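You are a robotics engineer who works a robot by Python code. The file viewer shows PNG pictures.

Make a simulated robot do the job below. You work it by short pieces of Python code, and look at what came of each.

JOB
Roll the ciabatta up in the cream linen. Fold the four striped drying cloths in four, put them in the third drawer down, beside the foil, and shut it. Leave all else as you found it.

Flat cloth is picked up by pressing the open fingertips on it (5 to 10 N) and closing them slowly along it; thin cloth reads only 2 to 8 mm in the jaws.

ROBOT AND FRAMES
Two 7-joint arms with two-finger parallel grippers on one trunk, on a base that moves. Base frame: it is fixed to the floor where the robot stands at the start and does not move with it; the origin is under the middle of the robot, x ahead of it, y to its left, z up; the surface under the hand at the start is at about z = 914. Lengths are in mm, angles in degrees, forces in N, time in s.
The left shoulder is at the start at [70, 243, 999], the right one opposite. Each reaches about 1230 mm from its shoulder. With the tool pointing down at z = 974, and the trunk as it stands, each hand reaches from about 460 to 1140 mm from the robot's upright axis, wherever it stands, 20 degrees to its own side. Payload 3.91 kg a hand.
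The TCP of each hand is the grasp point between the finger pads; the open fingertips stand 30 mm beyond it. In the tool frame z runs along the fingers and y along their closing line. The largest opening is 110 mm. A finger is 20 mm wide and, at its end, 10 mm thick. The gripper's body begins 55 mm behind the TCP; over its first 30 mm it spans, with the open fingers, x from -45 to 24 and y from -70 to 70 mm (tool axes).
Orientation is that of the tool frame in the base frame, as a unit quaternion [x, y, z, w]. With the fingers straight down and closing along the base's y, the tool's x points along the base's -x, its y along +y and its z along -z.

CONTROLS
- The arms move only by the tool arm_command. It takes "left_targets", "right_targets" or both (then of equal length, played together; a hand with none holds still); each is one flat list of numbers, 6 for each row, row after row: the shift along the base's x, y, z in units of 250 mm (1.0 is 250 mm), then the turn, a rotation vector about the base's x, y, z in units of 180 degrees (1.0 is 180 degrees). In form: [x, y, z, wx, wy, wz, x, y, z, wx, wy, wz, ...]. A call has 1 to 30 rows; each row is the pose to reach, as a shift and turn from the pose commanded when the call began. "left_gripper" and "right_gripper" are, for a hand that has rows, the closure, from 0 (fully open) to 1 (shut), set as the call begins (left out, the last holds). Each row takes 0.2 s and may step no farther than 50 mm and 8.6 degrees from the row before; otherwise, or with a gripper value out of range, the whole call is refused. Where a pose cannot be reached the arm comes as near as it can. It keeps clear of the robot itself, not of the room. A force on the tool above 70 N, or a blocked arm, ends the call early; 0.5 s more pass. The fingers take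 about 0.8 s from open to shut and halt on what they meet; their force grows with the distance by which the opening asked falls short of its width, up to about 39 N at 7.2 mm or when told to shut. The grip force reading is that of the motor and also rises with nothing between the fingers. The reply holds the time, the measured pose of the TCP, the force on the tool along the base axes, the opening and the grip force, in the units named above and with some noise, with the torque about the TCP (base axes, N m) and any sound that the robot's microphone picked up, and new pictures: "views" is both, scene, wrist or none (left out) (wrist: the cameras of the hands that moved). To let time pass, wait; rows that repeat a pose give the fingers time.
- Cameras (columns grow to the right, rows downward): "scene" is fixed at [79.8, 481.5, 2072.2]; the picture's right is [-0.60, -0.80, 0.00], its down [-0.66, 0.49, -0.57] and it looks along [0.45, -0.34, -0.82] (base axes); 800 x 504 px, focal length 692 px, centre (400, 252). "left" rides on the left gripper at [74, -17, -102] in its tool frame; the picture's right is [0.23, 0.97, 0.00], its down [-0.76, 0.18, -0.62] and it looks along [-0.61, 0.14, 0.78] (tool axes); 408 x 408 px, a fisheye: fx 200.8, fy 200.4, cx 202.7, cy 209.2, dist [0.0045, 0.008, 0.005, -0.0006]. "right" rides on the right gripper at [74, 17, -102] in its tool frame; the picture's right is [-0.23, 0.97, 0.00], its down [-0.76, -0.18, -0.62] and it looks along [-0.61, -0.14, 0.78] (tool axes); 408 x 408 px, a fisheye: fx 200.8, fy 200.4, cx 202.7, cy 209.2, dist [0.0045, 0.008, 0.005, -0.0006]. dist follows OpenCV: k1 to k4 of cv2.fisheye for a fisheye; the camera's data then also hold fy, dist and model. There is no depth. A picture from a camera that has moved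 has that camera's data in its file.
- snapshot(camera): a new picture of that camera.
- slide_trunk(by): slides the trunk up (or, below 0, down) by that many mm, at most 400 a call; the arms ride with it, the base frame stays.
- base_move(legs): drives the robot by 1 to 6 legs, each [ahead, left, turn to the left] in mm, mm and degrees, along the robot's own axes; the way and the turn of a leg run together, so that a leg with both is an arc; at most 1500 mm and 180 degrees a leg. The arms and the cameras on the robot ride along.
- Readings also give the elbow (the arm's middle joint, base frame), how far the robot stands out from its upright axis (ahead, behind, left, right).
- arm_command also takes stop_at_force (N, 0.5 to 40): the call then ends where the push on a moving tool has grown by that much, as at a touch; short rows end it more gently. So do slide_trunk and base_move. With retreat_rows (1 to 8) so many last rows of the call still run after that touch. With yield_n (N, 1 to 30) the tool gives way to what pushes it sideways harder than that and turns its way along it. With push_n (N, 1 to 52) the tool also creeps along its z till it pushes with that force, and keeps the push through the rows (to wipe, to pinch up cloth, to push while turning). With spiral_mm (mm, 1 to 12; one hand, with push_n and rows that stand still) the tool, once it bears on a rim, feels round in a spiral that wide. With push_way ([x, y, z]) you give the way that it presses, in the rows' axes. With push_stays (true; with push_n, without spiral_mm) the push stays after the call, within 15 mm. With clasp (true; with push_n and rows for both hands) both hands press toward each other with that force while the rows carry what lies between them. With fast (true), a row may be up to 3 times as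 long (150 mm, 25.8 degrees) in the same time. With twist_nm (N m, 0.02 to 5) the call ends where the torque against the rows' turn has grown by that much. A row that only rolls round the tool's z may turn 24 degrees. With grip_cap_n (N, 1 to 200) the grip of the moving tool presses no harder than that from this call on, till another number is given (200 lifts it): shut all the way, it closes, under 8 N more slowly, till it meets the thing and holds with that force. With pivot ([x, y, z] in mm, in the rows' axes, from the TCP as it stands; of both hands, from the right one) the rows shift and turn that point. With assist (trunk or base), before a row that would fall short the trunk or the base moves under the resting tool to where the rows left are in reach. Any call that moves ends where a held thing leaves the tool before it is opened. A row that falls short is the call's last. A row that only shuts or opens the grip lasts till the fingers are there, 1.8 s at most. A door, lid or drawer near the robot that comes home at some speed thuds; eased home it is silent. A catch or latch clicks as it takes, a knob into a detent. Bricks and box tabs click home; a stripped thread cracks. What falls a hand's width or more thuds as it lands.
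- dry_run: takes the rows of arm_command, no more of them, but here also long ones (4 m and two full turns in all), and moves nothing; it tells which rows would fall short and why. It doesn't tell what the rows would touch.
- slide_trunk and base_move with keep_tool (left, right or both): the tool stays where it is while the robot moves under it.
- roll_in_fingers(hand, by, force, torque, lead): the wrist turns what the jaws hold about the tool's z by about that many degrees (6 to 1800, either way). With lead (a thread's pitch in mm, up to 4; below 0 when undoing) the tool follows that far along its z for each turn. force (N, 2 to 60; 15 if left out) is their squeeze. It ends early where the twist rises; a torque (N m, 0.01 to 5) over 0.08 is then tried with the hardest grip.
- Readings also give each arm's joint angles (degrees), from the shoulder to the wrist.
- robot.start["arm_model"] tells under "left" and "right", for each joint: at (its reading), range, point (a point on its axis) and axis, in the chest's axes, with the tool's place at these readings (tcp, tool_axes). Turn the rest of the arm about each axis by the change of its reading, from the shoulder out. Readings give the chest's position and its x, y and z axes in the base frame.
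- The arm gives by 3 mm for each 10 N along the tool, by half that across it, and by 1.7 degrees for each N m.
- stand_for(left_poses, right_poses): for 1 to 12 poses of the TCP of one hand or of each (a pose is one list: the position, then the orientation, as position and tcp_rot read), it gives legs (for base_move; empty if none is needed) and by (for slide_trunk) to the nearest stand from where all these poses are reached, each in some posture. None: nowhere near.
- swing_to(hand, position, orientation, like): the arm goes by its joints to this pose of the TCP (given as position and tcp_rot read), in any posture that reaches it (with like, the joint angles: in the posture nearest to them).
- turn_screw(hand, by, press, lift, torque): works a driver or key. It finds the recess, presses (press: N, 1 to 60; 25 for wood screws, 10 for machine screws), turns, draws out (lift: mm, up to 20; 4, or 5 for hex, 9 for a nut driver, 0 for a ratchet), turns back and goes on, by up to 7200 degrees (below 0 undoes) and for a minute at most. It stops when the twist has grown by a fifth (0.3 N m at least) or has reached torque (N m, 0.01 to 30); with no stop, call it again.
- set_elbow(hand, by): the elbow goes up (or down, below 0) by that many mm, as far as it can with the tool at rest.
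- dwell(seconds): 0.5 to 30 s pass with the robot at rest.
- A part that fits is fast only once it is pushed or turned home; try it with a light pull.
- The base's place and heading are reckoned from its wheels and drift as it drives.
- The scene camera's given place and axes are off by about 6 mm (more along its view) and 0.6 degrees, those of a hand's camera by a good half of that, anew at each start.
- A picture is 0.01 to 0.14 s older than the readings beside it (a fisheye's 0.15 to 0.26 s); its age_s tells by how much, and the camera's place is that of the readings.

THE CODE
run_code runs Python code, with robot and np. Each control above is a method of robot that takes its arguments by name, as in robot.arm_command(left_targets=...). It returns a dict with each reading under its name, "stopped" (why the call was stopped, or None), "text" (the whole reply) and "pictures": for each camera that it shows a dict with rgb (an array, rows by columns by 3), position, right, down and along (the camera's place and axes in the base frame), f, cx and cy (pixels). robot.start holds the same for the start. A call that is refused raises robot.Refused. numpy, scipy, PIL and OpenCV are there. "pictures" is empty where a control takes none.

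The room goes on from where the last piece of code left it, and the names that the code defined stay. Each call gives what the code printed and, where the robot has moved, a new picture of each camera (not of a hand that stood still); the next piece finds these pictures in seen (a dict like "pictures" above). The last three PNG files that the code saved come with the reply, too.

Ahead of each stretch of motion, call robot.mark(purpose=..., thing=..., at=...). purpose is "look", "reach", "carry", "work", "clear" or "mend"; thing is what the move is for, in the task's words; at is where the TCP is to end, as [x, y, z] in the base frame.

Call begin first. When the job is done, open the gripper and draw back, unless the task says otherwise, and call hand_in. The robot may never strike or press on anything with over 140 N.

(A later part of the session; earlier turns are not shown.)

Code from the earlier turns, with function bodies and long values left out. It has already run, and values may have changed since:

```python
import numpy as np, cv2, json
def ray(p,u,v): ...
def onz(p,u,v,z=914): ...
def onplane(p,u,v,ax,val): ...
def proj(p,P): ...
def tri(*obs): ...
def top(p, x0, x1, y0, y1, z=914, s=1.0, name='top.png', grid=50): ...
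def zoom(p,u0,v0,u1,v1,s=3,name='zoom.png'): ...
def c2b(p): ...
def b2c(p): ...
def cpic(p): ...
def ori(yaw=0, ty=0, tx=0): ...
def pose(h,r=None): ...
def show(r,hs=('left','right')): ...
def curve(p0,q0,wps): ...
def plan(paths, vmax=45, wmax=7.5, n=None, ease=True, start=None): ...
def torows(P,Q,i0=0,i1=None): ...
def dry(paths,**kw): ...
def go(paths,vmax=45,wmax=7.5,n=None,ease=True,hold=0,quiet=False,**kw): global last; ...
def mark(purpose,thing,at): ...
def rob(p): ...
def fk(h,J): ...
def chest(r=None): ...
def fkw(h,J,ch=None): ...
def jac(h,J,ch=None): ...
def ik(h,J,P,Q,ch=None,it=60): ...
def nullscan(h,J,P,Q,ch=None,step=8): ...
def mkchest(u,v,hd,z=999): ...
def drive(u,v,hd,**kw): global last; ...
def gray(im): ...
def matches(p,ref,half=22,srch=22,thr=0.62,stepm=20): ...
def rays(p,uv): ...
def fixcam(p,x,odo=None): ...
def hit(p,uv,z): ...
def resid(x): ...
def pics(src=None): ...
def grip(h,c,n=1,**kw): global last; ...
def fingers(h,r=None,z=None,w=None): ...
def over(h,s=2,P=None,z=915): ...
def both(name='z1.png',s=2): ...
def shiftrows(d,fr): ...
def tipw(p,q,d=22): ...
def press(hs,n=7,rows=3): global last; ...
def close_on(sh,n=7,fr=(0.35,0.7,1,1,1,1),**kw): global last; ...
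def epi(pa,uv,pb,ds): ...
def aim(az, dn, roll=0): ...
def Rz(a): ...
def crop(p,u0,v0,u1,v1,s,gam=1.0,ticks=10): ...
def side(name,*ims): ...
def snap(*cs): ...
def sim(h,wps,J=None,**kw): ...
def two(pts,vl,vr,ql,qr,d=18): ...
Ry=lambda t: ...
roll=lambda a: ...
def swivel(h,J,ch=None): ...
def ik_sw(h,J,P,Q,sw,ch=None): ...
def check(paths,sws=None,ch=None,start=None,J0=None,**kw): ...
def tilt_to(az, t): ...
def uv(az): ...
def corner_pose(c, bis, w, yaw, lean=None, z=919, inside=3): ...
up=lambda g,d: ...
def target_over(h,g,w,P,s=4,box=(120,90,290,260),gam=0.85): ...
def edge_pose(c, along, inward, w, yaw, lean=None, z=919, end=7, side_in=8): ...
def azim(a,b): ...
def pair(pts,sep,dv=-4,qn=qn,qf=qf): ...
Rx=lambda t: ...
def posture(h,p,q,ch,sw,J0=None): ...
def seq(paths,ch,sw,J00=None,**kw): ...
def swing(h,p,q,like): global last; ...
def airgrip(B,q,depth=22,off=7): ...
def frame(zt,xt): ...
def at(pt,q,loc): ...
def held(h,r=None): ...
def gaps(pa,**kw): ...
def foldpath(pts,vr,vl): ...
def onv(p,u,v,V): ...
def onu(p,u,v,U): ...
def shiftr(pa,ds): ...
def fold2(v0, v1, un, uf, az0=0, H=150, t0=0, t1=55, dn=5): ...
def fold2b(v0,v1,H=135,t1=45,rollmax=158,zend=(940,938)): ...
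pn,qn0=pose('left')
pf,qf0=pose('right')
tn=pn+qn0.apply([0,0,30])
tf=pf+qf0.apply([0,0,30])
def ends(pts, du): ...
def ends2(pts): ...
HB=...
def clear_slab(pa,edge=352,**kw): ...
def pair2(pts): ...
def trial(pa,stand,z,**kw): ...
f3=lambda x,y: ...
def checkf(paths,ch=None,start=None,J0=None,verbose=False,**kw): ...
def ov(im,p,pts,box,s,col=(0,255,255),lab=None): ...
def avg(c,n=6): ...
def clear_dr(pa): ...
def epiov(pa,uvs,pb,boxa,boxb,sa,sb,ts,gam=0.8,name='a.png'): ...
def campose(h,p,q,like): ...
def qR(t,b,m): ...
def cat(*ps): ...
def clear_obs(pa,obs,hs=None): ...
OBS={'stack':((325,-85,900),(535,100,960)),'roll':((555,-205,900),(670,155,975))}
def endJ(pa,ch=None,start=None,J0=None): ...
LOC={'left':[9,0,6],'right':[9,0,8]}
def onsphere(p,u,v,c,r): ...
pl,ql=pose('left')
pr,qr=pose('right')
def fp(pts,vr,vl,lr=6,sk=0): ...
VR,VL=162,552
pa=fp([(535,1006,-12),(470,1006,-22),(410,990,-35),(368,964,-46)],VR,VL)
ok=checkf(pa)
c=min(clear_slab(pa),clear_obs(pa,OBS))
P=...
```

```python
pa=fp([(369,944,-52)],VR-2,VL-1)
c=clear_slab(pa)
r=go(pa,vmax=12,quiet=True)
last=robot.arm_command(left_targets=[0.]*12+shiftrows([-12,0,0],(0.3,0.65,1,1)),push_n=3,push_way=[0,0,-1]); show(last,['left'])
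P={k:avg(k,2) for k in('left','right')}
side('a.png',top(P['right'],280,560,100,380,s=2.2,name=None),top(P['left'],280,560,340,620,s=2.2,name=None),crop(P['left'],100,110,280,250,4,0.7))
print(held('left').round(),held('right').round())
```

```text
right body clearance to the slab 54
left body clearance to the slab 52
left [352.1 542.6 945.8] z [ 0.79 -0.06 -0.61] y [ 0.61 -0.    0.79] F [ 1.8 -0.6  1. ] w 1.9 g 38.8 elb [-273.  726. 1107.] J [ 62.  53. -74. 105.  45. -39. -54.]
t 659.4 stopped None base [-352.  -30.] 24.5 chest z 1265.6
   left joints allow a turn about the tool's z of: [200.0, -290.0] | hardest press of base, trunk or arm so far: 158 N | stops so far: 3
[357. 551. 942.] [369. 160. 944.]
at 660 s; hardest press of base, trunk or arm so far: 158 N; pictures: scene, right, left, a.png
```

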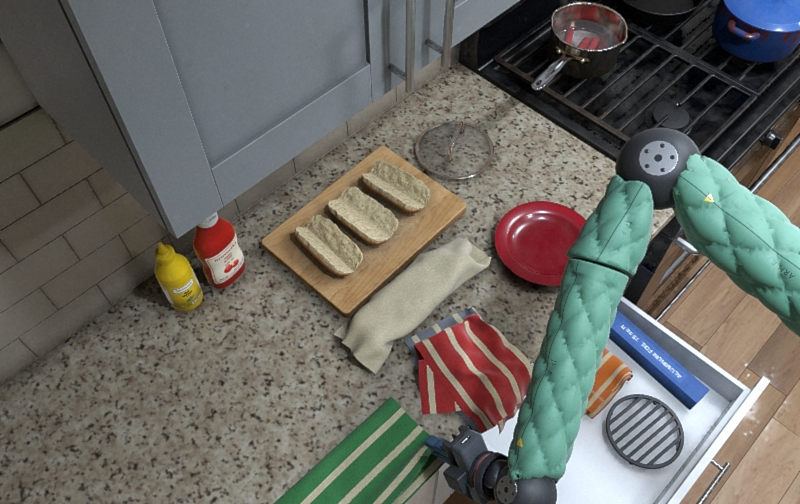

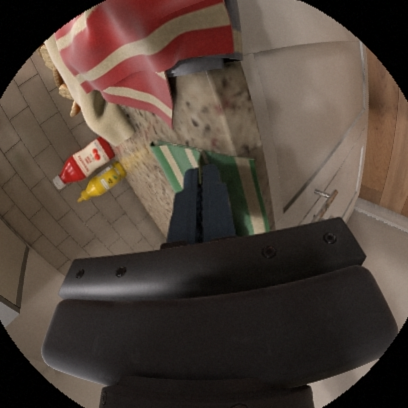

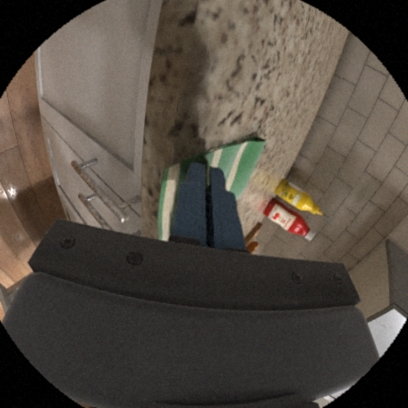

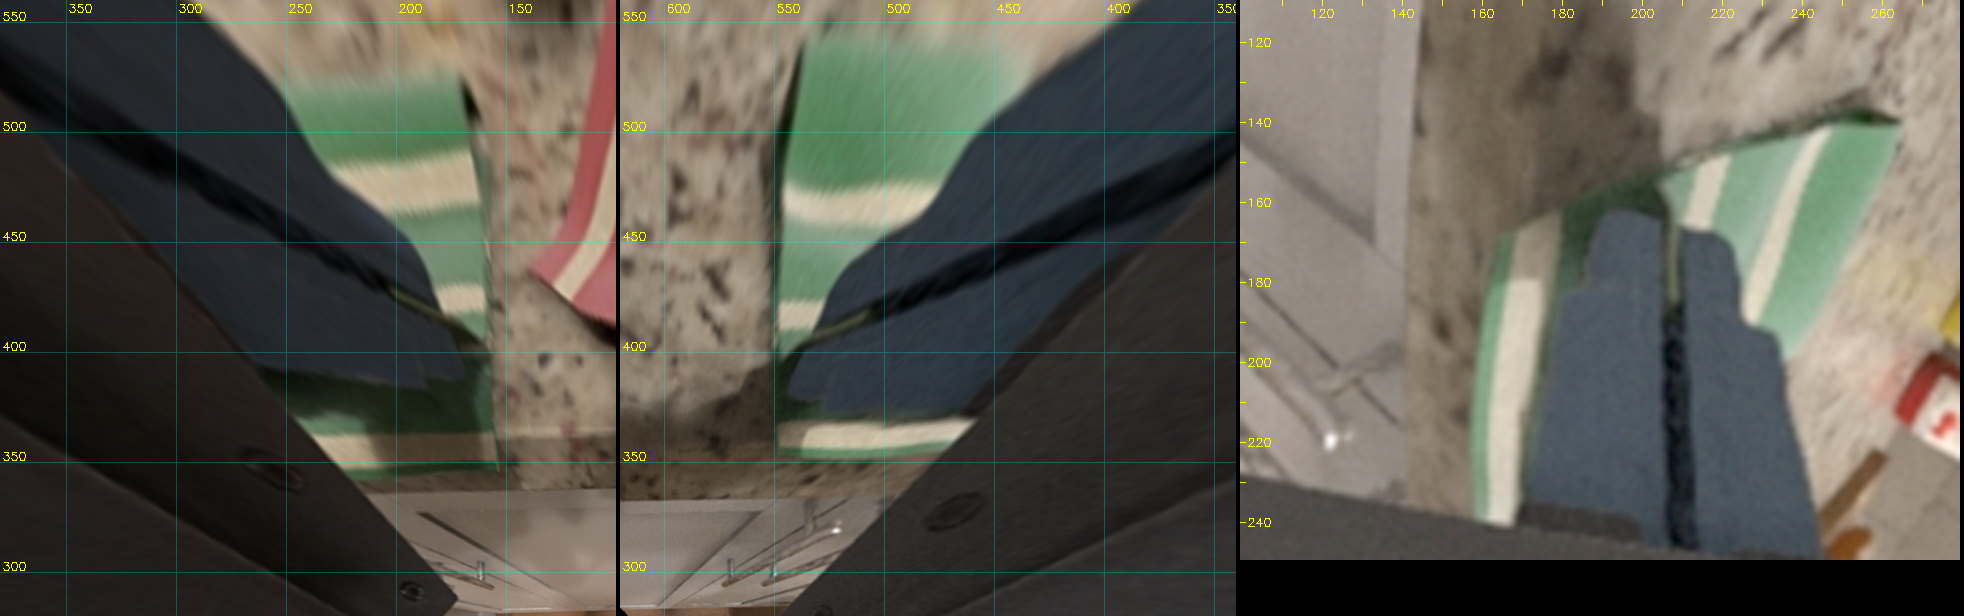

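```python
pl,ql=pose('left')
r=go({'left':[(pl+[3,0,-8],ql)]},vmax=2,ease=False,stop_at_force=4)
pl,ql=pose('left')
r=go({'left':[(pl+[-2,0,-1.2],ql),(pl+[-14,0,-1.2],ql)]},vmax=4,ease=False,hold=1)
P={k:avg(k,2) for k in('left',)}
side('a.png',top(P['left'],280,560,340,620,s=2.2,name=None),crop(P['left'],100,110,280,250,4,0.7))
print(held('left').round(),held('right').round())
```

```text
left [353.4 543.  943.2] z [ 0.79 -0.06 -0.61] y [ 0.61 -0.    0.79] F [ 1.8 -0.7  1.6] w 1.9 g 38.7 elb [-272.  726. 1106.] J [ 61.  53. -74. 104.  45. -39. -54.]
t 660.9 stopped stopped in row 4 (left hand): the force on the tool changed by as much as was asked; the commanded pose now lies on the row's line, as far along as the tool got base [-352.  -30.] 24.5 chest z 1265.6
   left joints allow a turn about the tool's z of: [200.0, -290.0] | hardest press of base, trunk or arm so far: 158 N | stops so far: 3 | stopped in row 4 (left hand): the force on the tool changed by as much as was asked; the commanded pose now lies on the row's line, as far along as the tool got
left [338.9 542.7 942.8] z [ 0.79 -0.06 -0.61] y [ 0.61 -0.    0.79] F [ 2.4 -0.9  4. ] w 1.9 g 39.2 elb [-285.  729. 1106.] J [ 60.  54. -74. 106.  44. -39. -53.]
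t 662.2 stopped None base [-352.  -30.] 24.5 chest z 1265.6
   left joints allow a turn about the tool's z of: [200.0, -290.0] | hardest press of base, trunk or arm so far: 158 N | stops so far: 3
[344. 551. 939.] [369. 160. 944.]
at 662 s; hardest press of base, trunk or arm so far: 158 N; pictures: scene, left, a.png
```

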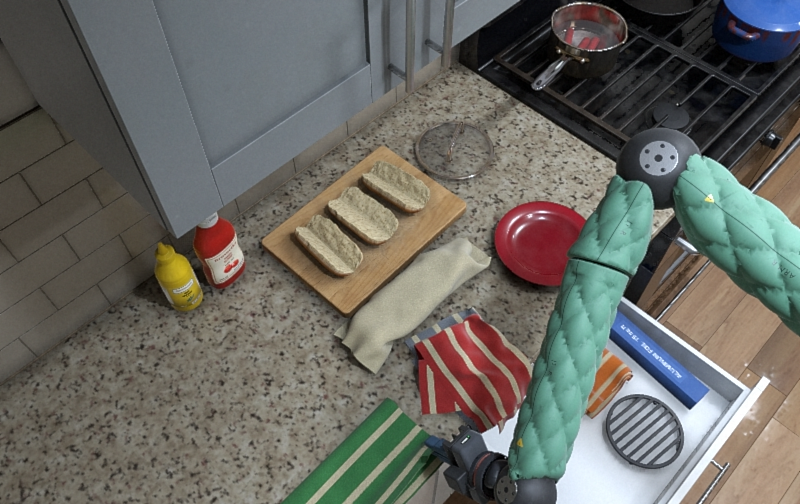

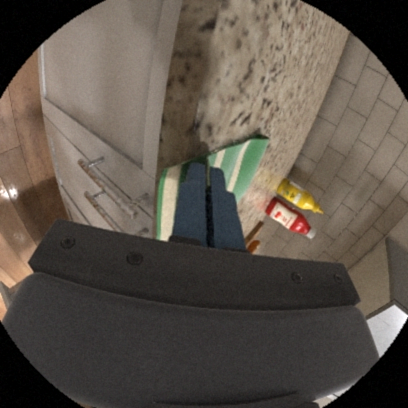

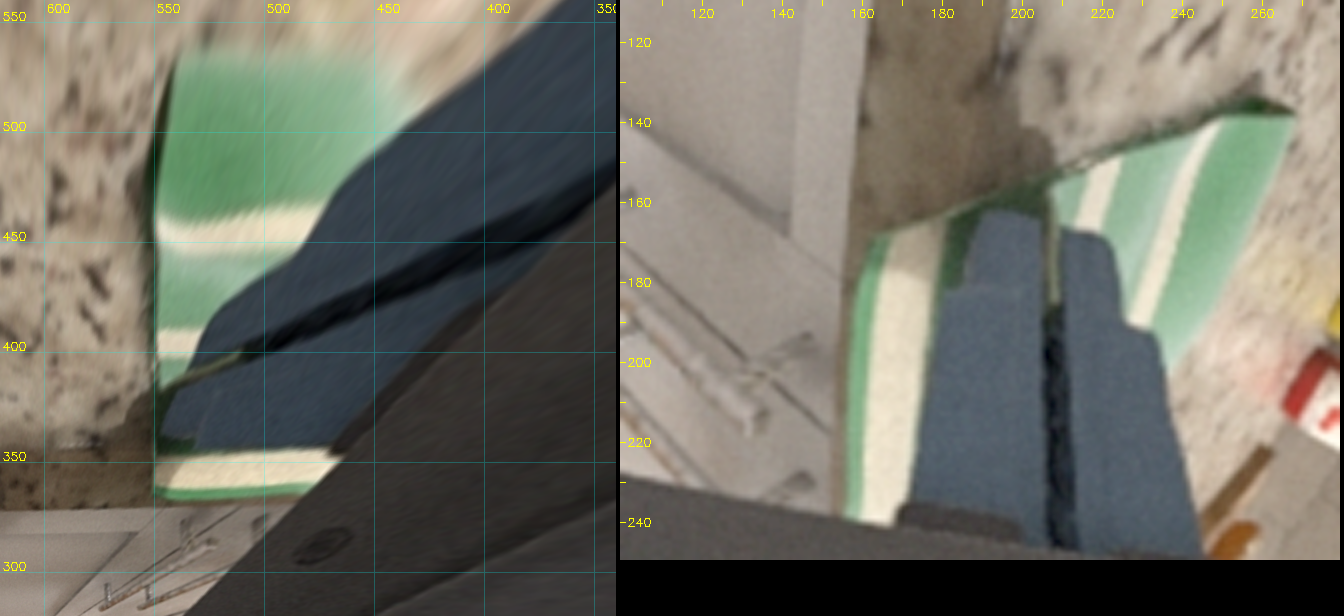

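```python
pl,ql=pose('left'); pr,qr=pose('right')
r=go({'right':[(pr+[-17,0,1],qr)],'left':[(pl+[0,0,6],ql)]},vmax=9,quiet=True)
mark('clear','green striped drying cloth',pl+[-50,0,45])
grip(['left','right'],1-15/110,n=3)
pl,ql=pose('left'); pr,qr=pose('right')
r=go({'right':[(pr+[-20,0,16],qr),(pr+[-48,0,50],qr)],'left':[(pl+[-20,0,16],ql),(pl+[-52,0,40],ql)]},vmax=16,hold=2)
P={k:avg(k,2) for k in('right','left','scene')}
side('a.png',top(P['right'],280,560,100,380,s=2.2,z=917,name=None),top(P['left'],280,560,340,620,s=2.2,z=917,name=None),top(P['scene'],280,560,100,380,s=2.2,z=917,name=None))
for nm in ['gF','gN']: print(nm,globals()[nm][0].round(),globals()[nm][1].as_matrix().round(2).T)
print('qf0',qf0.as_matrix().round(2).T,'qn0',qn0.as_matrix().round(2).T,tn,tf)
for nm in ['T1','T2','T3']: print(nm,globals()[nm] if len(str(globals()[nm]))<900 else '...')
```

```text
left [339.  542.8 947.9] z [ 0.79 -0.06 -0.61] y [ 0.61 -0.    0.79] F [ 1.7 -0.2  1.1] w 15.0 g 0.0 elb [-285.  730. 1109.] J [ 61.  54. -74. 106.  45. -40. -53.]
right [346.4 168.1 950.8] z [ 0.79  0.06 -0.61] y [-0.62  0.09 -0.78] F [ 0.2 -0.  -0.3] w 15.0 g 0.0 elb [ 353. -253. 1320.] J [  99.   31. -124.  123.   32.  -88.   44.]
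t 664.0 stopped None base [-352.  -30.] 24.5 chest z 1265.6
   left joints allow a turn about the tool's z of: [200.0, -290.0] | right joints allow a turn about the tool's z of: [220.0, -230.0] | hardest press of base, trunk or arm so far: 158 N | stops so far: 3
right [ 298.5  168.4 1000.5] z [ 0.79  0.06 -0.61] y [-0.62  0.09 -0.78] F [ 0.6 -0.1  0. ] w 15.0 g 0.0 elb [ 350. -246. 1345.] J [ 102.   30. -121.  129.   37.  -94.   45.]
left [287.9 542.9 987.3] z [ 0.79 -0.06 -0.61] y [ 0.61 -0.    0.79] F [ 1.9 -0.3  1.1] w 15.0 g 0.0 elb [-331.  744. 1134.] J [ 61.  60. -72. 114.  46. -42. -52.]
t 665.8 stopped None base [-352.  -30.] 24.5 chest z 1266.8
   left joints allow a turn about the tool's z of: [190.0, -290.0] | right joints allow a turn about the tool's z of: [230.0, -240.0] | hardest press of base, trunk or arm so far: 158 N | stops so far: 3
gF [ 426.  125. 1008.] [[ 0.77 -0.64 -0.  ]
 [-0.64 -0.77  0.  ]
 [ 0.    0.   -1.  ]]
gN [320. 538. 919.] [[ 0.  1.  0.]
 [ 0. -0.  1.]
 [ 1.  0.  0.]]
qf0 [[ 0. -1.  0.]
 [-1. -0.  0.]
 [-0. -0. -1.]] qn0 [[ 0.  1.  0.]
 [-0. -0.  1.]
 [ 1. -0.  0.]] [348.74086791 540.29486933 919.09619817] [438.58568945 533.88862693 917.10023977]
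T1 [429.8 105.6 995.6]
T2 [ 439.5  129.7 1000.5]
T3 [ 380.5  171.  1036.3]
at 666 s; hardest press of base, trunk or arm so far: 158 N; pictures: scene, right, left, a.png
```

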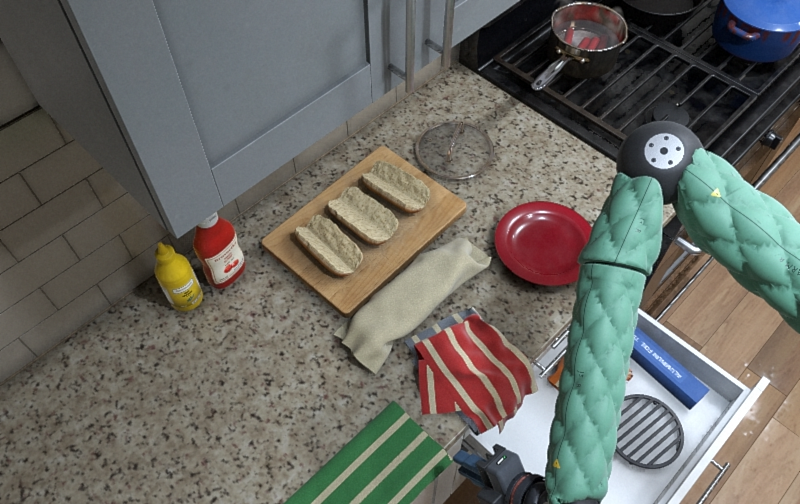

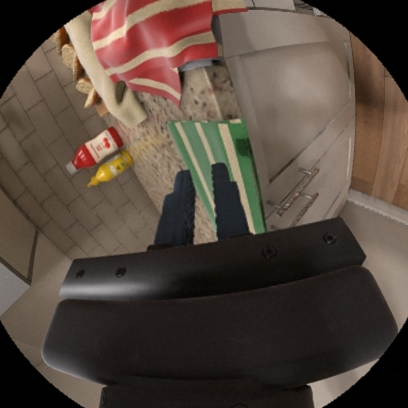

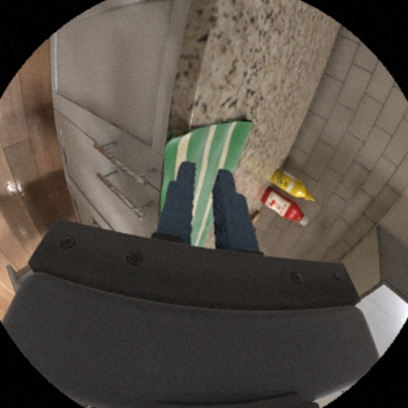

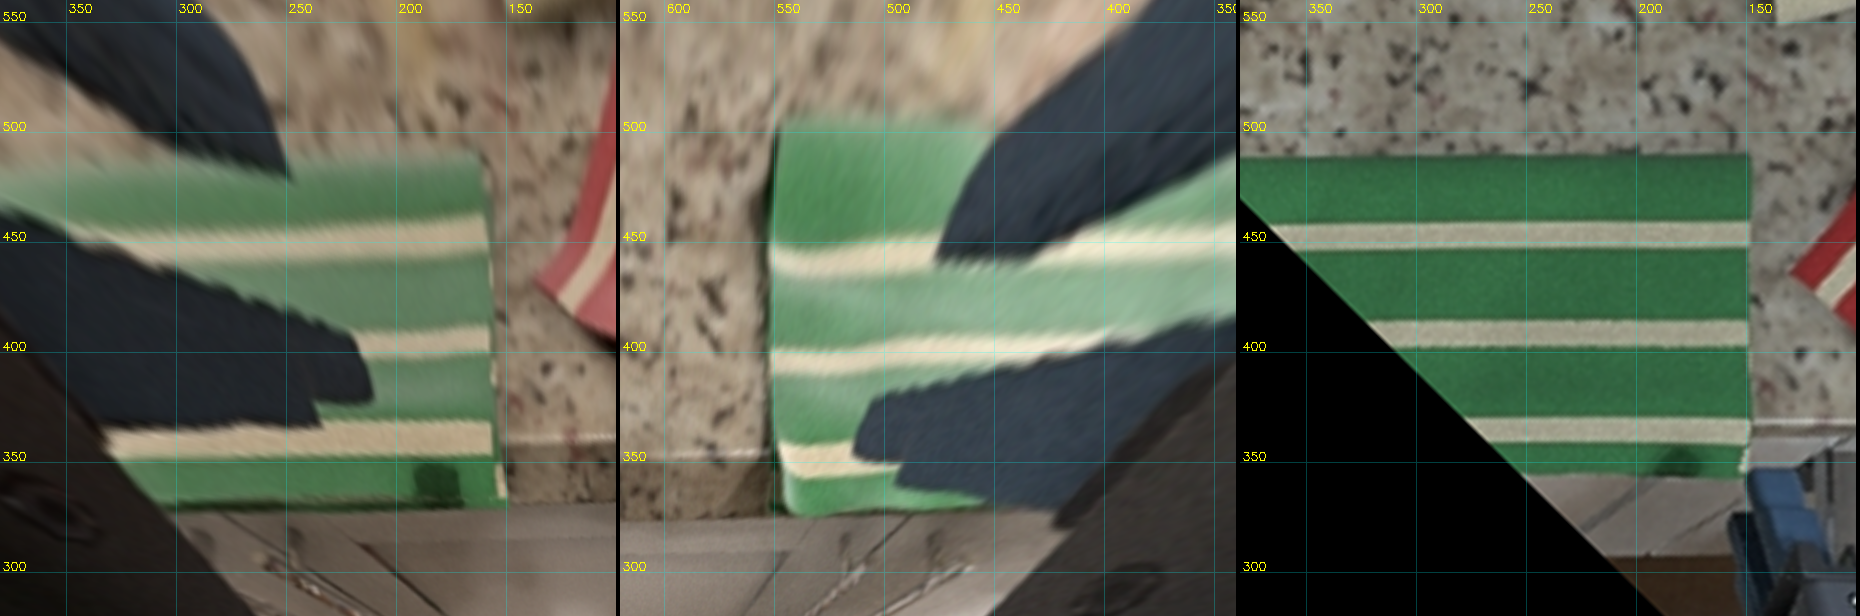

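```python
qn0=aim(0,2,-90)
pa={'left':[tipw((300,540,942),aim(0,18,-90),30),tipw((310,540,914),qn0,30),tipw((340,540,917),qn0,30)],
    'right':[(np.array([350,230,1070.]),Ry(-32)*ori(115)),(np.array([420,350,1110.]),Ry(-12)*ori(150)),(np.array([455,440,1125.]),Rx(-8)*ori(175))]}
ok=checkf(pa,verbose=True); c=clear_slab(pa)
if c>25:
    mark('reach','green striped drying cloth',pa['left'][-1][0])
    print('ready')
```

```text
left free end [ 24.  46. -41. 106. -20. -16. -20.] min [ 20.  46. -73. 106. -21. -41. -52.] max [ 61.  60. -38. 115.  47. -15. -20.] elb [-371.  639.  918.] ['sing']
[[  61   59  -73  112   47  -41  -52 -324  745 1129  138  554 1104]
 [  53   60  -68  114   28  -34  -41 -353  738 1097  108  546 1058]
 [  38   58  -57  114    3  -27  -28 -380  713 1032   89  540  997]
 [  25   52  -45  110  -14  -20  -21 -396  669  957   87  540  942]
 [  21   47  -39  108  -21  -15  -20 -393  638  917   98  540  922]
 [  24   46  -41  106  -20  -16  -20 -371  639  918  120  540  925]]
right free end [ 101.    5. -106.   60.  106.  -90.  -98.] min [ 101.    5. -121.   60.   37.  -93.  -98.] max [ 110.   31. -106.  128.  106.  -74.   45.] elb [ 307.   -9. 1366.] []
[[ 101   30 -121  128   37  -93   45  352 -241 1342  149  157 1117]
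 [ 107   30 -119  123   52  -83   23  343 -246 1391  197  185 1181]
 [ 110   28 -117  112   71  -76   -8  335 -221 1423  266  241 1242]
 [ 108   23 -113   97   87  -74  -42  335 -173 1416  344  309 1282]
 [ 105   14 -108   78  100  -81  -74  329  -92 1391  413  394 1306]
 [ 101    5 -106   60  106  -90  -98  307   -9 1366  455  466 1313]]
left body clearance to the slab 95
right body clearance to the slab 114
ready
at 666 s; hardest press of base, trunk or arm so far: 158 N; pictures: none, as the robot has not moved
```

```python
r=go(pa,vmax=36,hold=1,left_gripper=1-60/110,right_gripper=1-44/110)
P={k:avg(k,2) for k in('right','left')}
im=crop(P['left'],120,60,280,260,4,0.75)
ov(im,P['left'],[[354,v,z] for v in range(440,620,20) for z in(914,886)],(120,60),4)
side('a.png',im,top(P['right'],290,570,360,640,s=2.6,z=917,name=None))
```

```text
left [309.1 539.4 918.5] z [ 1.    0.01 -0.04] y [ 0.04 -0.    1.  ] F [ 2.3 -1.6  1.5] w 60.2 g 0.1 elb [-377.  638.  920.] J [ 24.  46. -40. 108. -19. -17. -21.]
right [ 454.3  440.3 1125.3] z [-0.   -0.14 -0.99] y [-0.09 -0.99  0.14] F [-0.1 -0.6  0. ] w 43.9 g 0.0 elb [ 308.  -22. 1371.] J [ 102.    6. -106.   63.  105.  -91.  -97.]
t 669.4 stopped None base [-352.  -30.] 24.5 chest z 1265.8
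   left joints allow a turn about the tool's z of: [230.0, -260.0] | right joints allow a turn about the tool's z of: [280.0, -70.0] | hardest press of base, trunk or arm so far: 158 N | stops so far: 3
at 669 s; hardest press of base, trunk or arm so far: 158 N; pictures: scene, right, left, a.png
```

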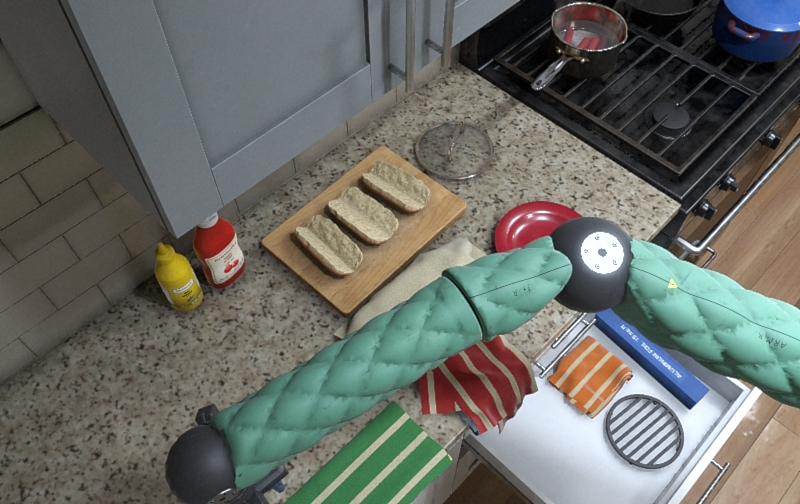

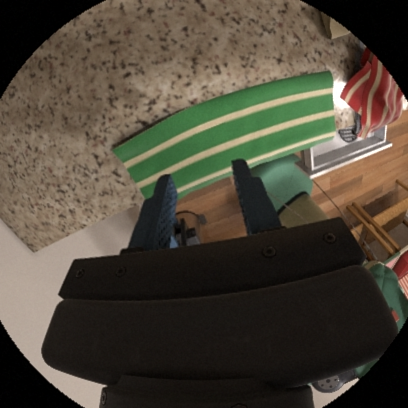

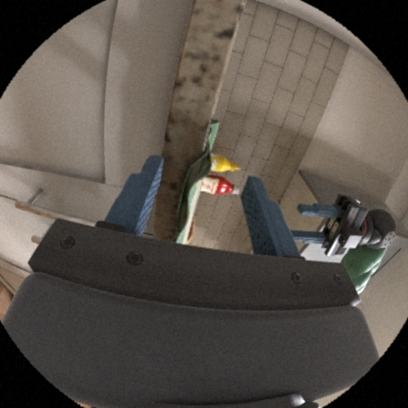

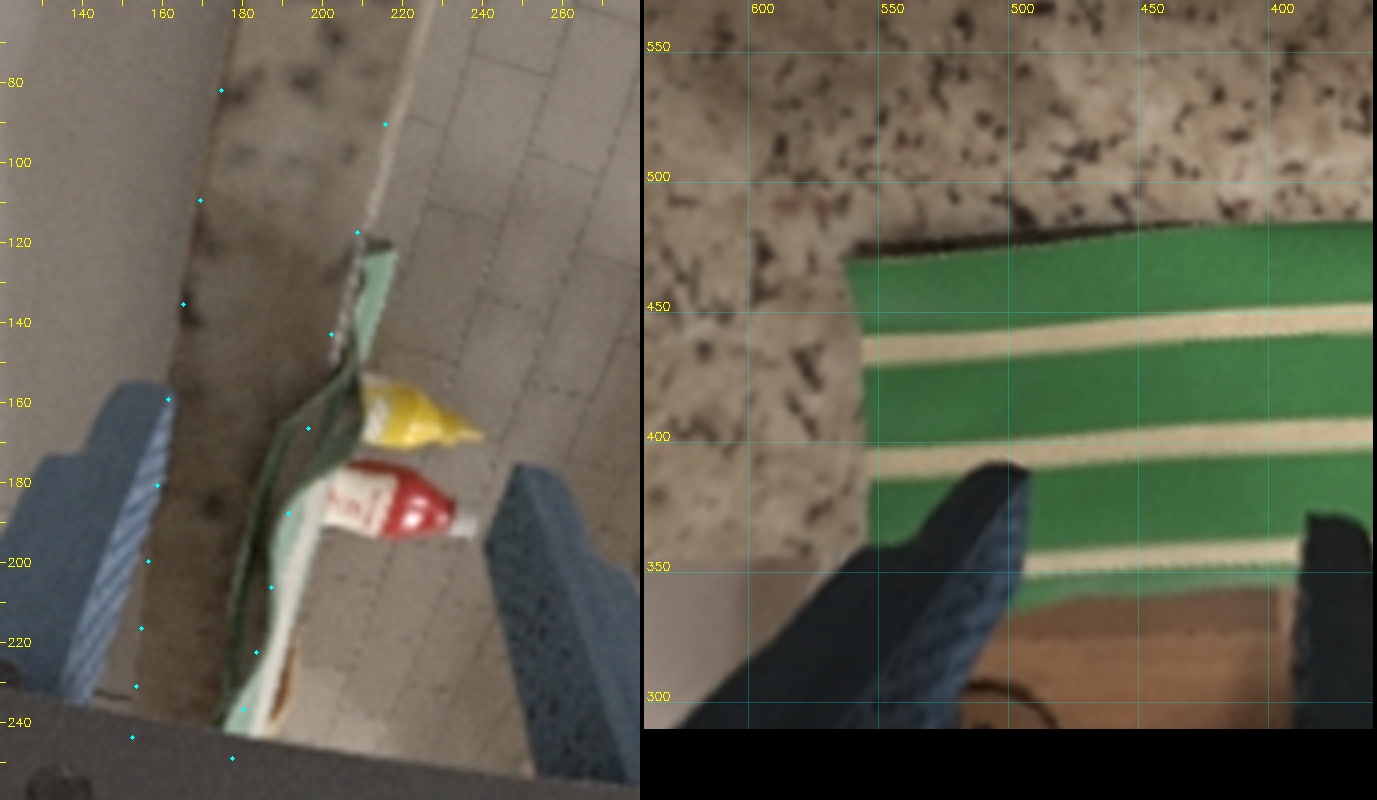

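```python
r=go({'left':[tipw((351,541,921),qn0,30)]},vmax=6,ease=False,stop_at_force=3,quiet=True)
if r['stopped']:
    last=robot.arm_command(left_targets=shiftrows([-2,0,0],(1,)*7),left_gripper=1,grip_cap_n=35); show(last,['left'])
else: grip('left',1,n=7,grip_cap_n=35)
pn,qn=pose('left'); tn=pn+qn.apply([0,0,30]); print(tn)
def near(v,z,r_,u=None,ps=0,pit=0): return tipw([tn[0] if u is None else u,v,z],Rz(ps)*Ry(pit)*Rx(r_)*qn0,30)
full={'left':[near(532,962,22),near(500,1015,52),near(455,1045,78),near(360,1050,100),near(260,1025,125),near(195,980,145),near(172,945,158)]}
checkf(full,verbose=True); clear_slab(full)
```

```text
left [321.4 541.  922.2] z [ 1.   -0.   -0.03] y [0.03 0.01 1.  ] F [ 2.4 -1.7  1.4] w 2.6 g 39.2 elb [-366.  637.  920.] J [ 25.  46. -41. 106. -19. -16. -21.]
t 673.3 stopped None base [-352.  -30.] 24.5 chest z 1265.8
   left joints allow a turn about the tool's z of: [230.0, -260.0] | hardest press of base, trunk or arm so far: 158 N | stops so far: 3
[351.3450041  540.95119689 921.27627565]
left free end [  67.   28. -105.  116.  -36.  -72. -144.] min [  26.   28. -105.  105.  -36.  -72. -144.] max [ 67.  54. -41. 122. -19. -16. -21.] elb [ -64.  613. 1063.] ['sing']
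[[  26   45  -41  105  -19  -16  -21 -359  640  917  131  541  928]
 [  32   49  -48  108  -22  -21  -30 -350  670  957  131  533  960]
 [  41   53  -59  112  -24  -28  -45 -331  702 1011  131  510 1002]
 [  51   54  -68  115  -24  -35  -64 -307  719 1054  131  477 1035]
 [  58   51  -77  119  -25  -43  -84 -266  720 1077  131  417 1048]
 [  63   44  -86  122  -27  -56 -106 -190  695 1078  131  313 1043]
 [  66   35  -95  121  -31  -65 -126 -119  656 1071  131  227 1006]
 [  67   28 -104  117  -36  -71 -142  -69  617 1063  131  173  947]]
left body clearance to the slab 83
at 673 s; hardest press of base, trunk or arm so far: 158 N; pictures: scene, left
```

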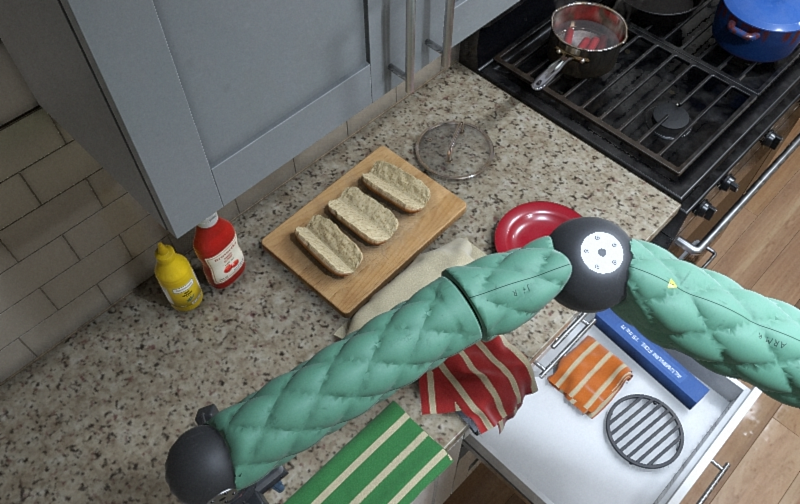

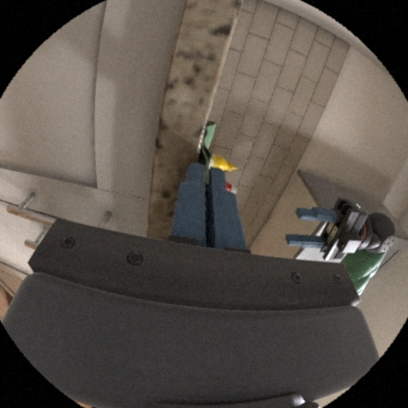

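```python
mark('work','green striped drying cloth',near(455,1045,78)[0])
r=go({'left':[near(531,962,22),near(498,1015,52),near(455,1042,78)]},vmax=22,hold=3)
P={k:avg(k,3) for k in('right','left')}
side('a.png',crop(P['right'],100,70,340,250,4,0.75),crop(P['left'],120,80,300,260,4,0.75))
```

```text
left [ 321.1  454.5 1041.6] z [ 1.    0.03 -0.01] y [ 0.03 -0.98  0.2 ] F [ 2.5 -1.6  1.4] w 2.6 g 38.7 elb [-292.  720. 1076.] J [ 55.  54. -74. 119. -25. -40. -77.]
t 676.2 stopped None base [-352.  -30.] 24.5 chest z 1265.5
   left joints allow a turn about the tool's z of: [140.0, -270.0] | hardest press of base, trunk or arm so far: 158 N | stops so far: 3
at 676 s; hardest press of base, trunk or arm so far: 158 N; pictures: scene, left, a.png
```

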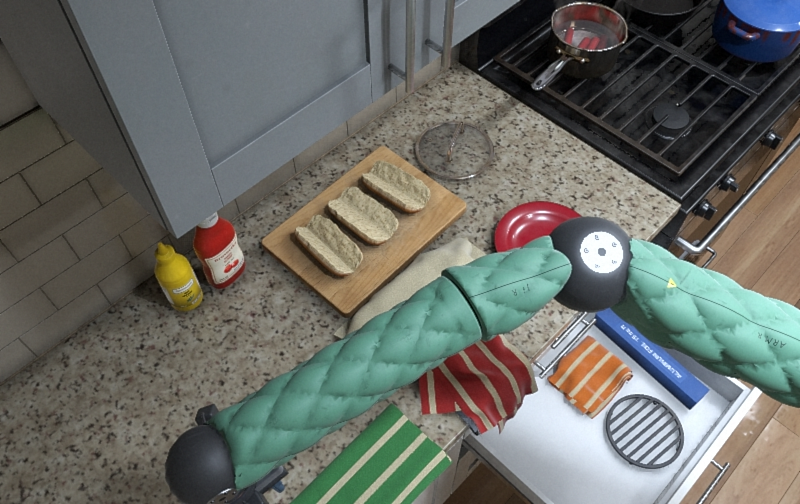

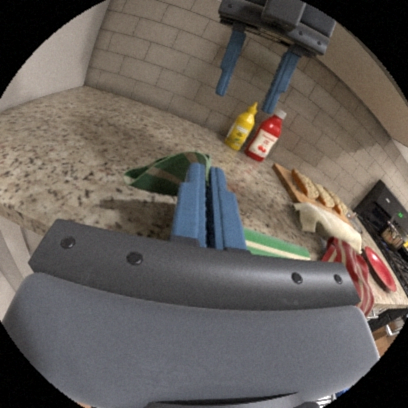

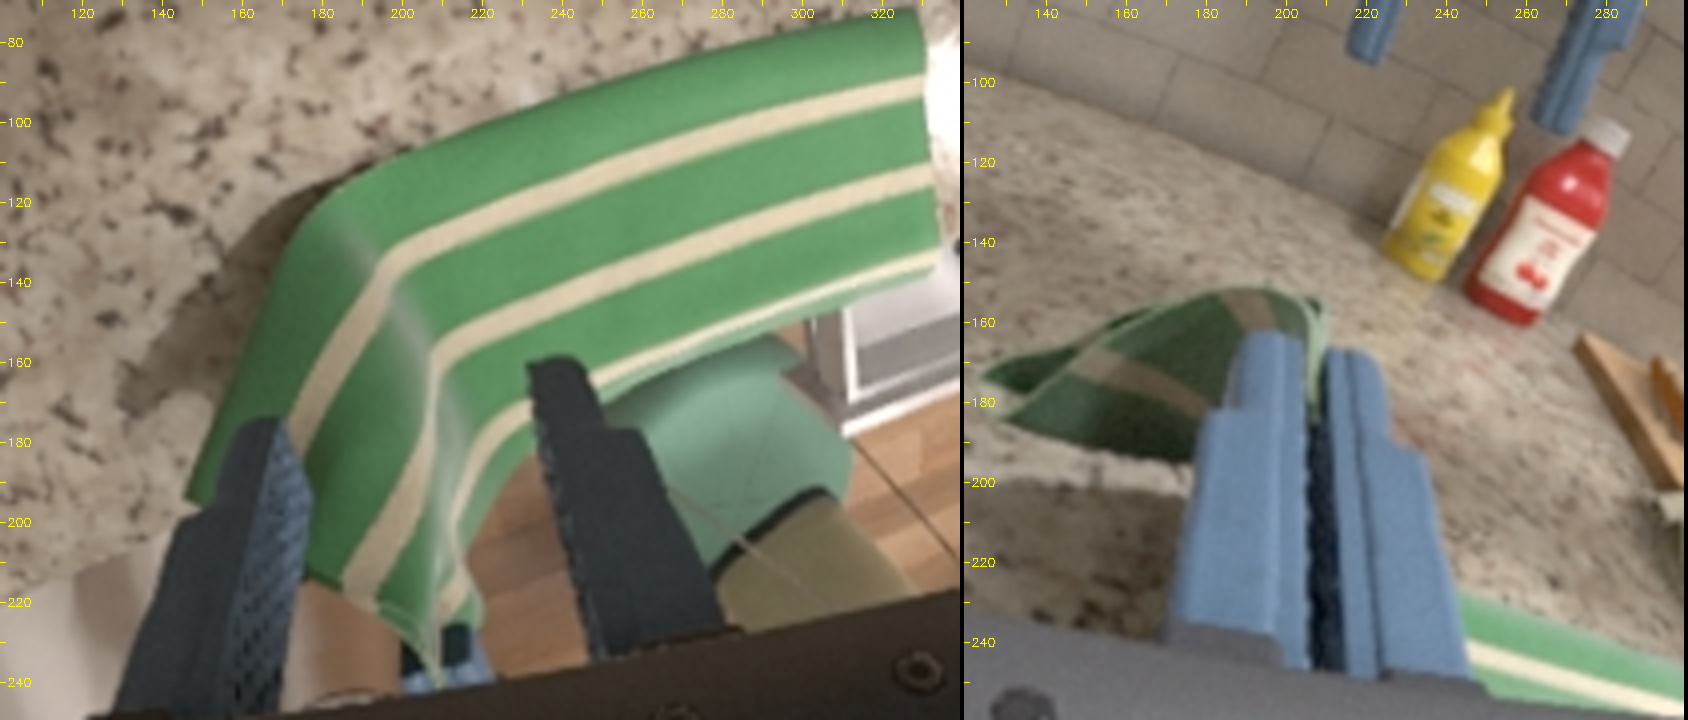

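```python
R_,L_=P['right'],P['left']
for a_,b_ in [((146,193),(124,173)),((188,218),(190,151)),((170,207),(148,166))]:
    X,e=tri((R_,*a_),(L_,*b_)); print(a_,b_,X,e)
epiov(L_,[(124,173),(129,185),(148,167),(190,151)],R_,(110,130,230,210),(120,100,260,250),6,6,np.arange(130,300,15),gam=0.7)
```

```text
(146, 193) (124, 173) [404.6 521.9 983.7] [0.1, 0.1]
(188, 218) (190, 151) [ 383.5  468.8 1044. ] [1.7, 1.7]
(170, 207) (148, 166) [ 386.3  494.6 1012.6] [2.3, 2.3]
(124, 173) [(130, [330, 504, 1035]), (160, [354, 510, 1019]), (190, [378, 515, 1002]), (220, [402, 521, 985]), (250, [426, 527, 969]), (280, [451, 533, 952])]
(129, 185) [(130, [327, 498, 1030]), (160, [350, 503, 1012]), (190, [374, 507, 994]), (220, [398, 512, 976]), (250, [421, 516, 958]), (280, [445, 521, 940])]
(148, 167) [(130, [336, 491, 1042]), (160, [362, 494, 1027]), (190, [387, 497, 1012]), (220, [413, 500, 996]), (250, [439, 502, 981]), (280, [464, 505, 966])]
(190, 151) [(130, [345, 470, 1059]), (160, [373, 468, 1048]), (190, [400, 466, 1037]), (220, [428, 464, 1026]), (250, [456, 462, 1014]), (280, [484, 460, 1003])]
at 676 s; hardest press of base, trunk or arm so far: 158 N; pictures: a.png
```

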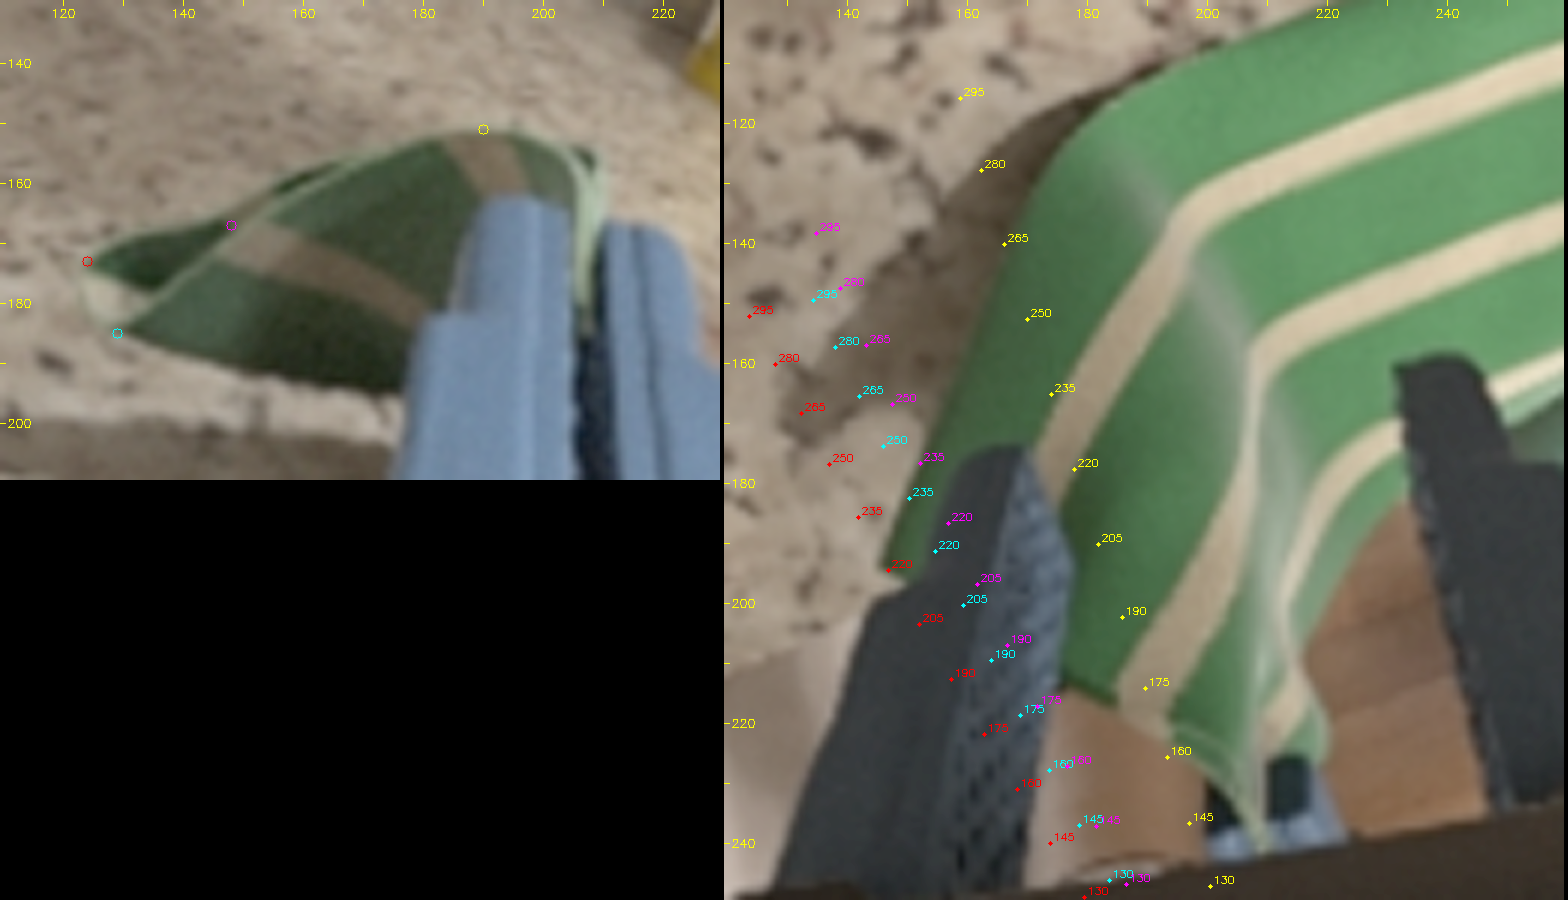

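```python
qf=ori(180)
pa={'right':[tipw((374,458,1078),qf,30),tipw((370,458,1012),qf,30)],'left':[near(455,1043,86),near(455,1043,90)]}
ok=checkf(pa)
def mind(pa):
    out=plan(pa); F=np.array([[x,y,z] for x in(-10,10) for y in(-25,25) for z in(30,0,-30)]); A=np.vstack([HB,F]); m=1e9
    for a,qa_,b,qb in zip(*out['left'],*out['right']):
        m=min(m,np.linalg.norm((a+qa_.apply(HB))[:,None]-(b+qb.apply(A))[None],axis=2).min(),np.linalg.norm((a+qa_.apply(A))[:,None]-(b+qb.apply(HB))[None],axis=2).min())
    print('hand to hand',round(m)); return m
mind(pa)
if ok:
    mark('reach','green striped drying cloth',(455,455,1055))
    r=go(pa,vmax=22,hold=1,right_gripper=1-32/110,stop_at_force=None) if False else go(pa,vmax=22,hold=1,right_gripper=1-32/110)
    P={k:avg(k,2) for k in('right','left')}
    side('a.png',crop(P['right'],100,70,340,250,4,0.75),crop(P['left'],100,80,300,260,4,0.75))
```

```text
right free end [  98.    8. -105.   75.  101.  -78.  -91.] min [  98.    6. -106.   61.  101.  -91.  -98.] max [ 102.    9. -104.   75.  105.  -78.  -91.] elb [ 323.  -31. 1328.] []
left free end [ 58.  53. -77. 117. -27. -40. -85.] min [ 55.  53. -77. 117. -27. -40. -85.] max [ 58.  53. -74. 117. -25. -39. -77.] elb [-282.  727. 1085.] []
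hand to hand 44
right [ 369.5  457.4 1041.6] z [-0.  0. -1.] y [-0. -1. -0.] F [-0.  -0.2  0.3] w 32.1 g 0.0 elb [ 322.  -42. 1335.] J [  98.    9. -106.   77.  101.  -78.  -90.]
left [ 321.3  453.4 1043.2] z [ 1.    0.04 -0.  ] y [ 0.04 -1.   -0.  ] F [ 2.4 -1.8  1.5] w 2.6 g 39.5 elb [-286.  724. 1090.] J [ 58.  54. -77. 119. -26. -41. -86.]
t 678.9 stopped None base [-352.  -30.] 24.5 chest z 1265.3
   left joints allow a turn about the tool's z of: [130.0, -280.0] | right joints allow a turn about the tool's z of: [280.0, -80.0] | hardest press of base, trunk or arm so far: 158 N | stops so far: 3
at 679 s; hardest press of base, trunk or arm so far: 158 N; pictures: scene, right, left, a.png
```

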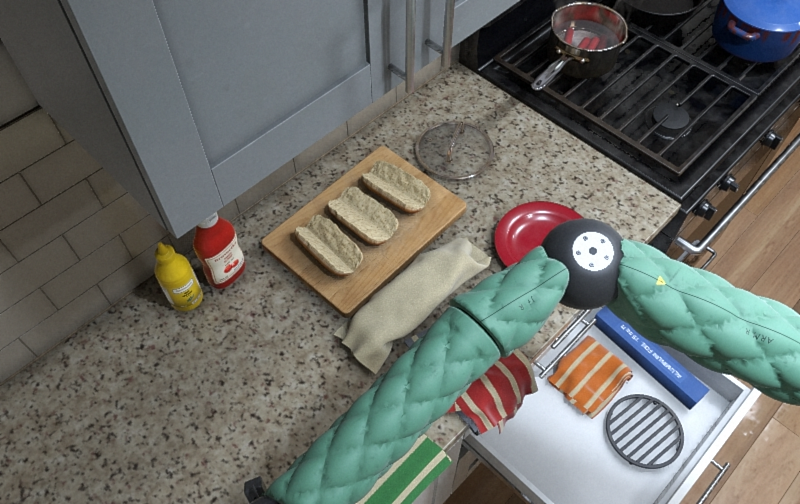

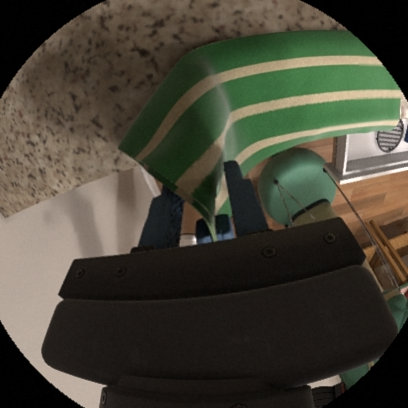

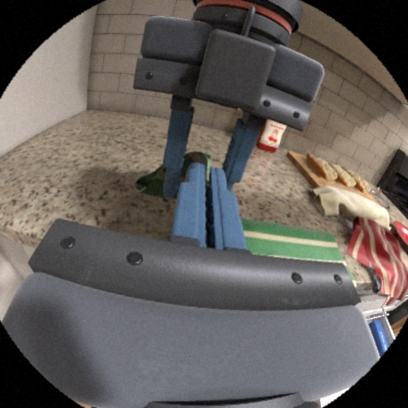

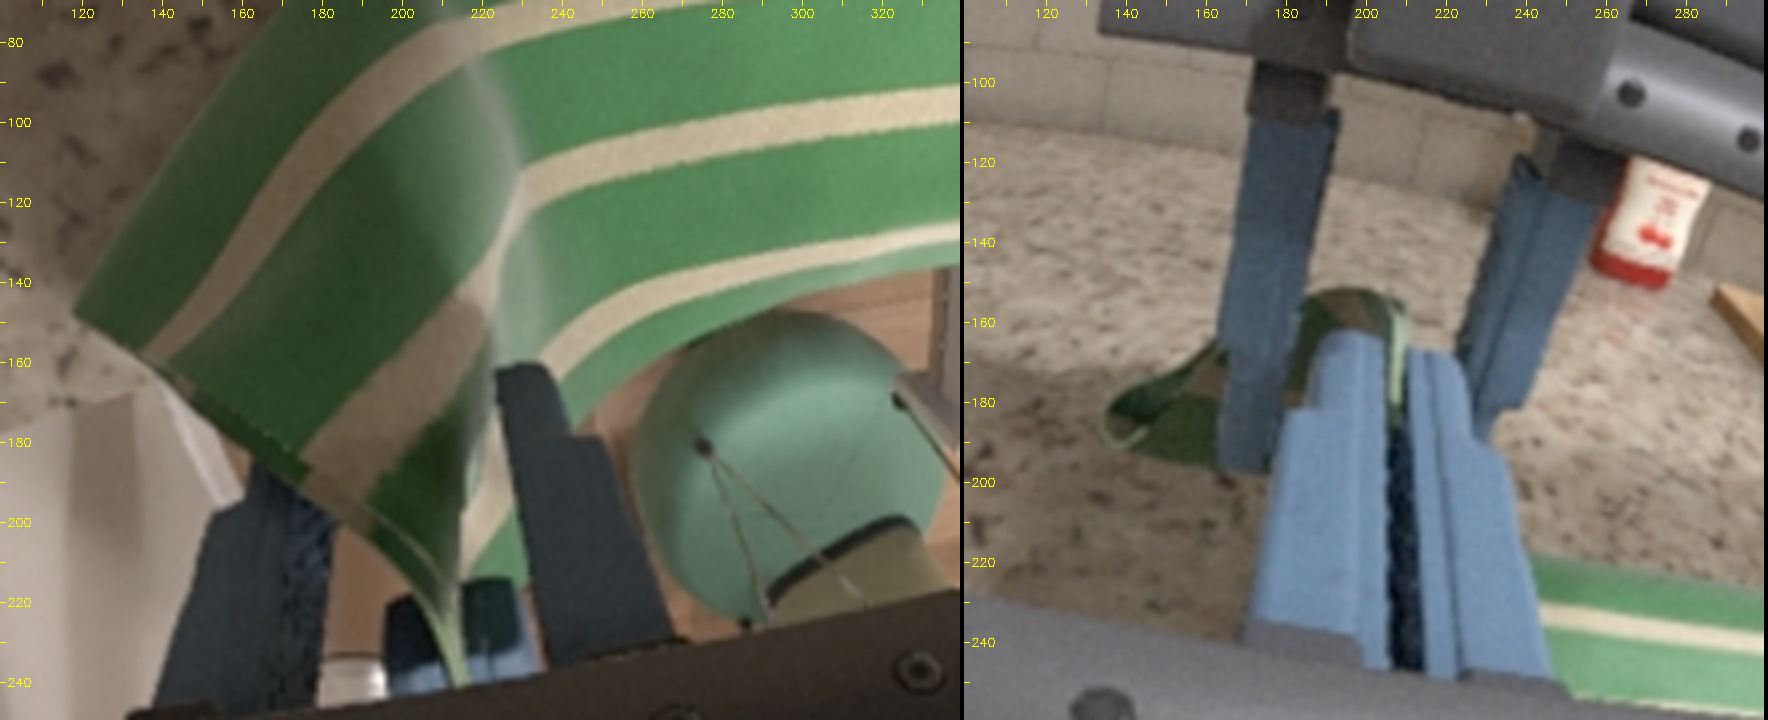

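```python
pa={'right':[tipw((405,450,1010),qf,30),tipw((450,448,1012),qf,30)]}
mark('work','green striped drying cloth',pa['right'][-1][0])
r=go(pa,vmax=12,hold=2,right_gripper=1-22/110)
P={k:avg(k,2) for k in('right','left')}
side('a.png',crop(P['right'],100,70,340,260,4,0.75),crop(P['left'],140,100,280,220,6,0.75))
```

```text
right [ 450.4  448.7 1042.2] z [ 0.   -0.01 -1.  ] y [ 0.   -1.    0.01] F [ 0.1 -0.4  0.4] w 23.1 g 0.0 elb [ 323.  -39. 1322.] J [  97.    9. -105.   67.  101.  -80. -100.]
t 681.0 stopped None base [-352.  -30.] 24.5 chest z 1265.3
   right joints allow a turn about the tool's z of: [290.0, -70.0] | hardest press of base, trunk or arm so far: 158 N | stops so far: 3
at 681 s; hardest press of base, trunk or arm so far: 158 N; pictures: scene, right, a.png
```

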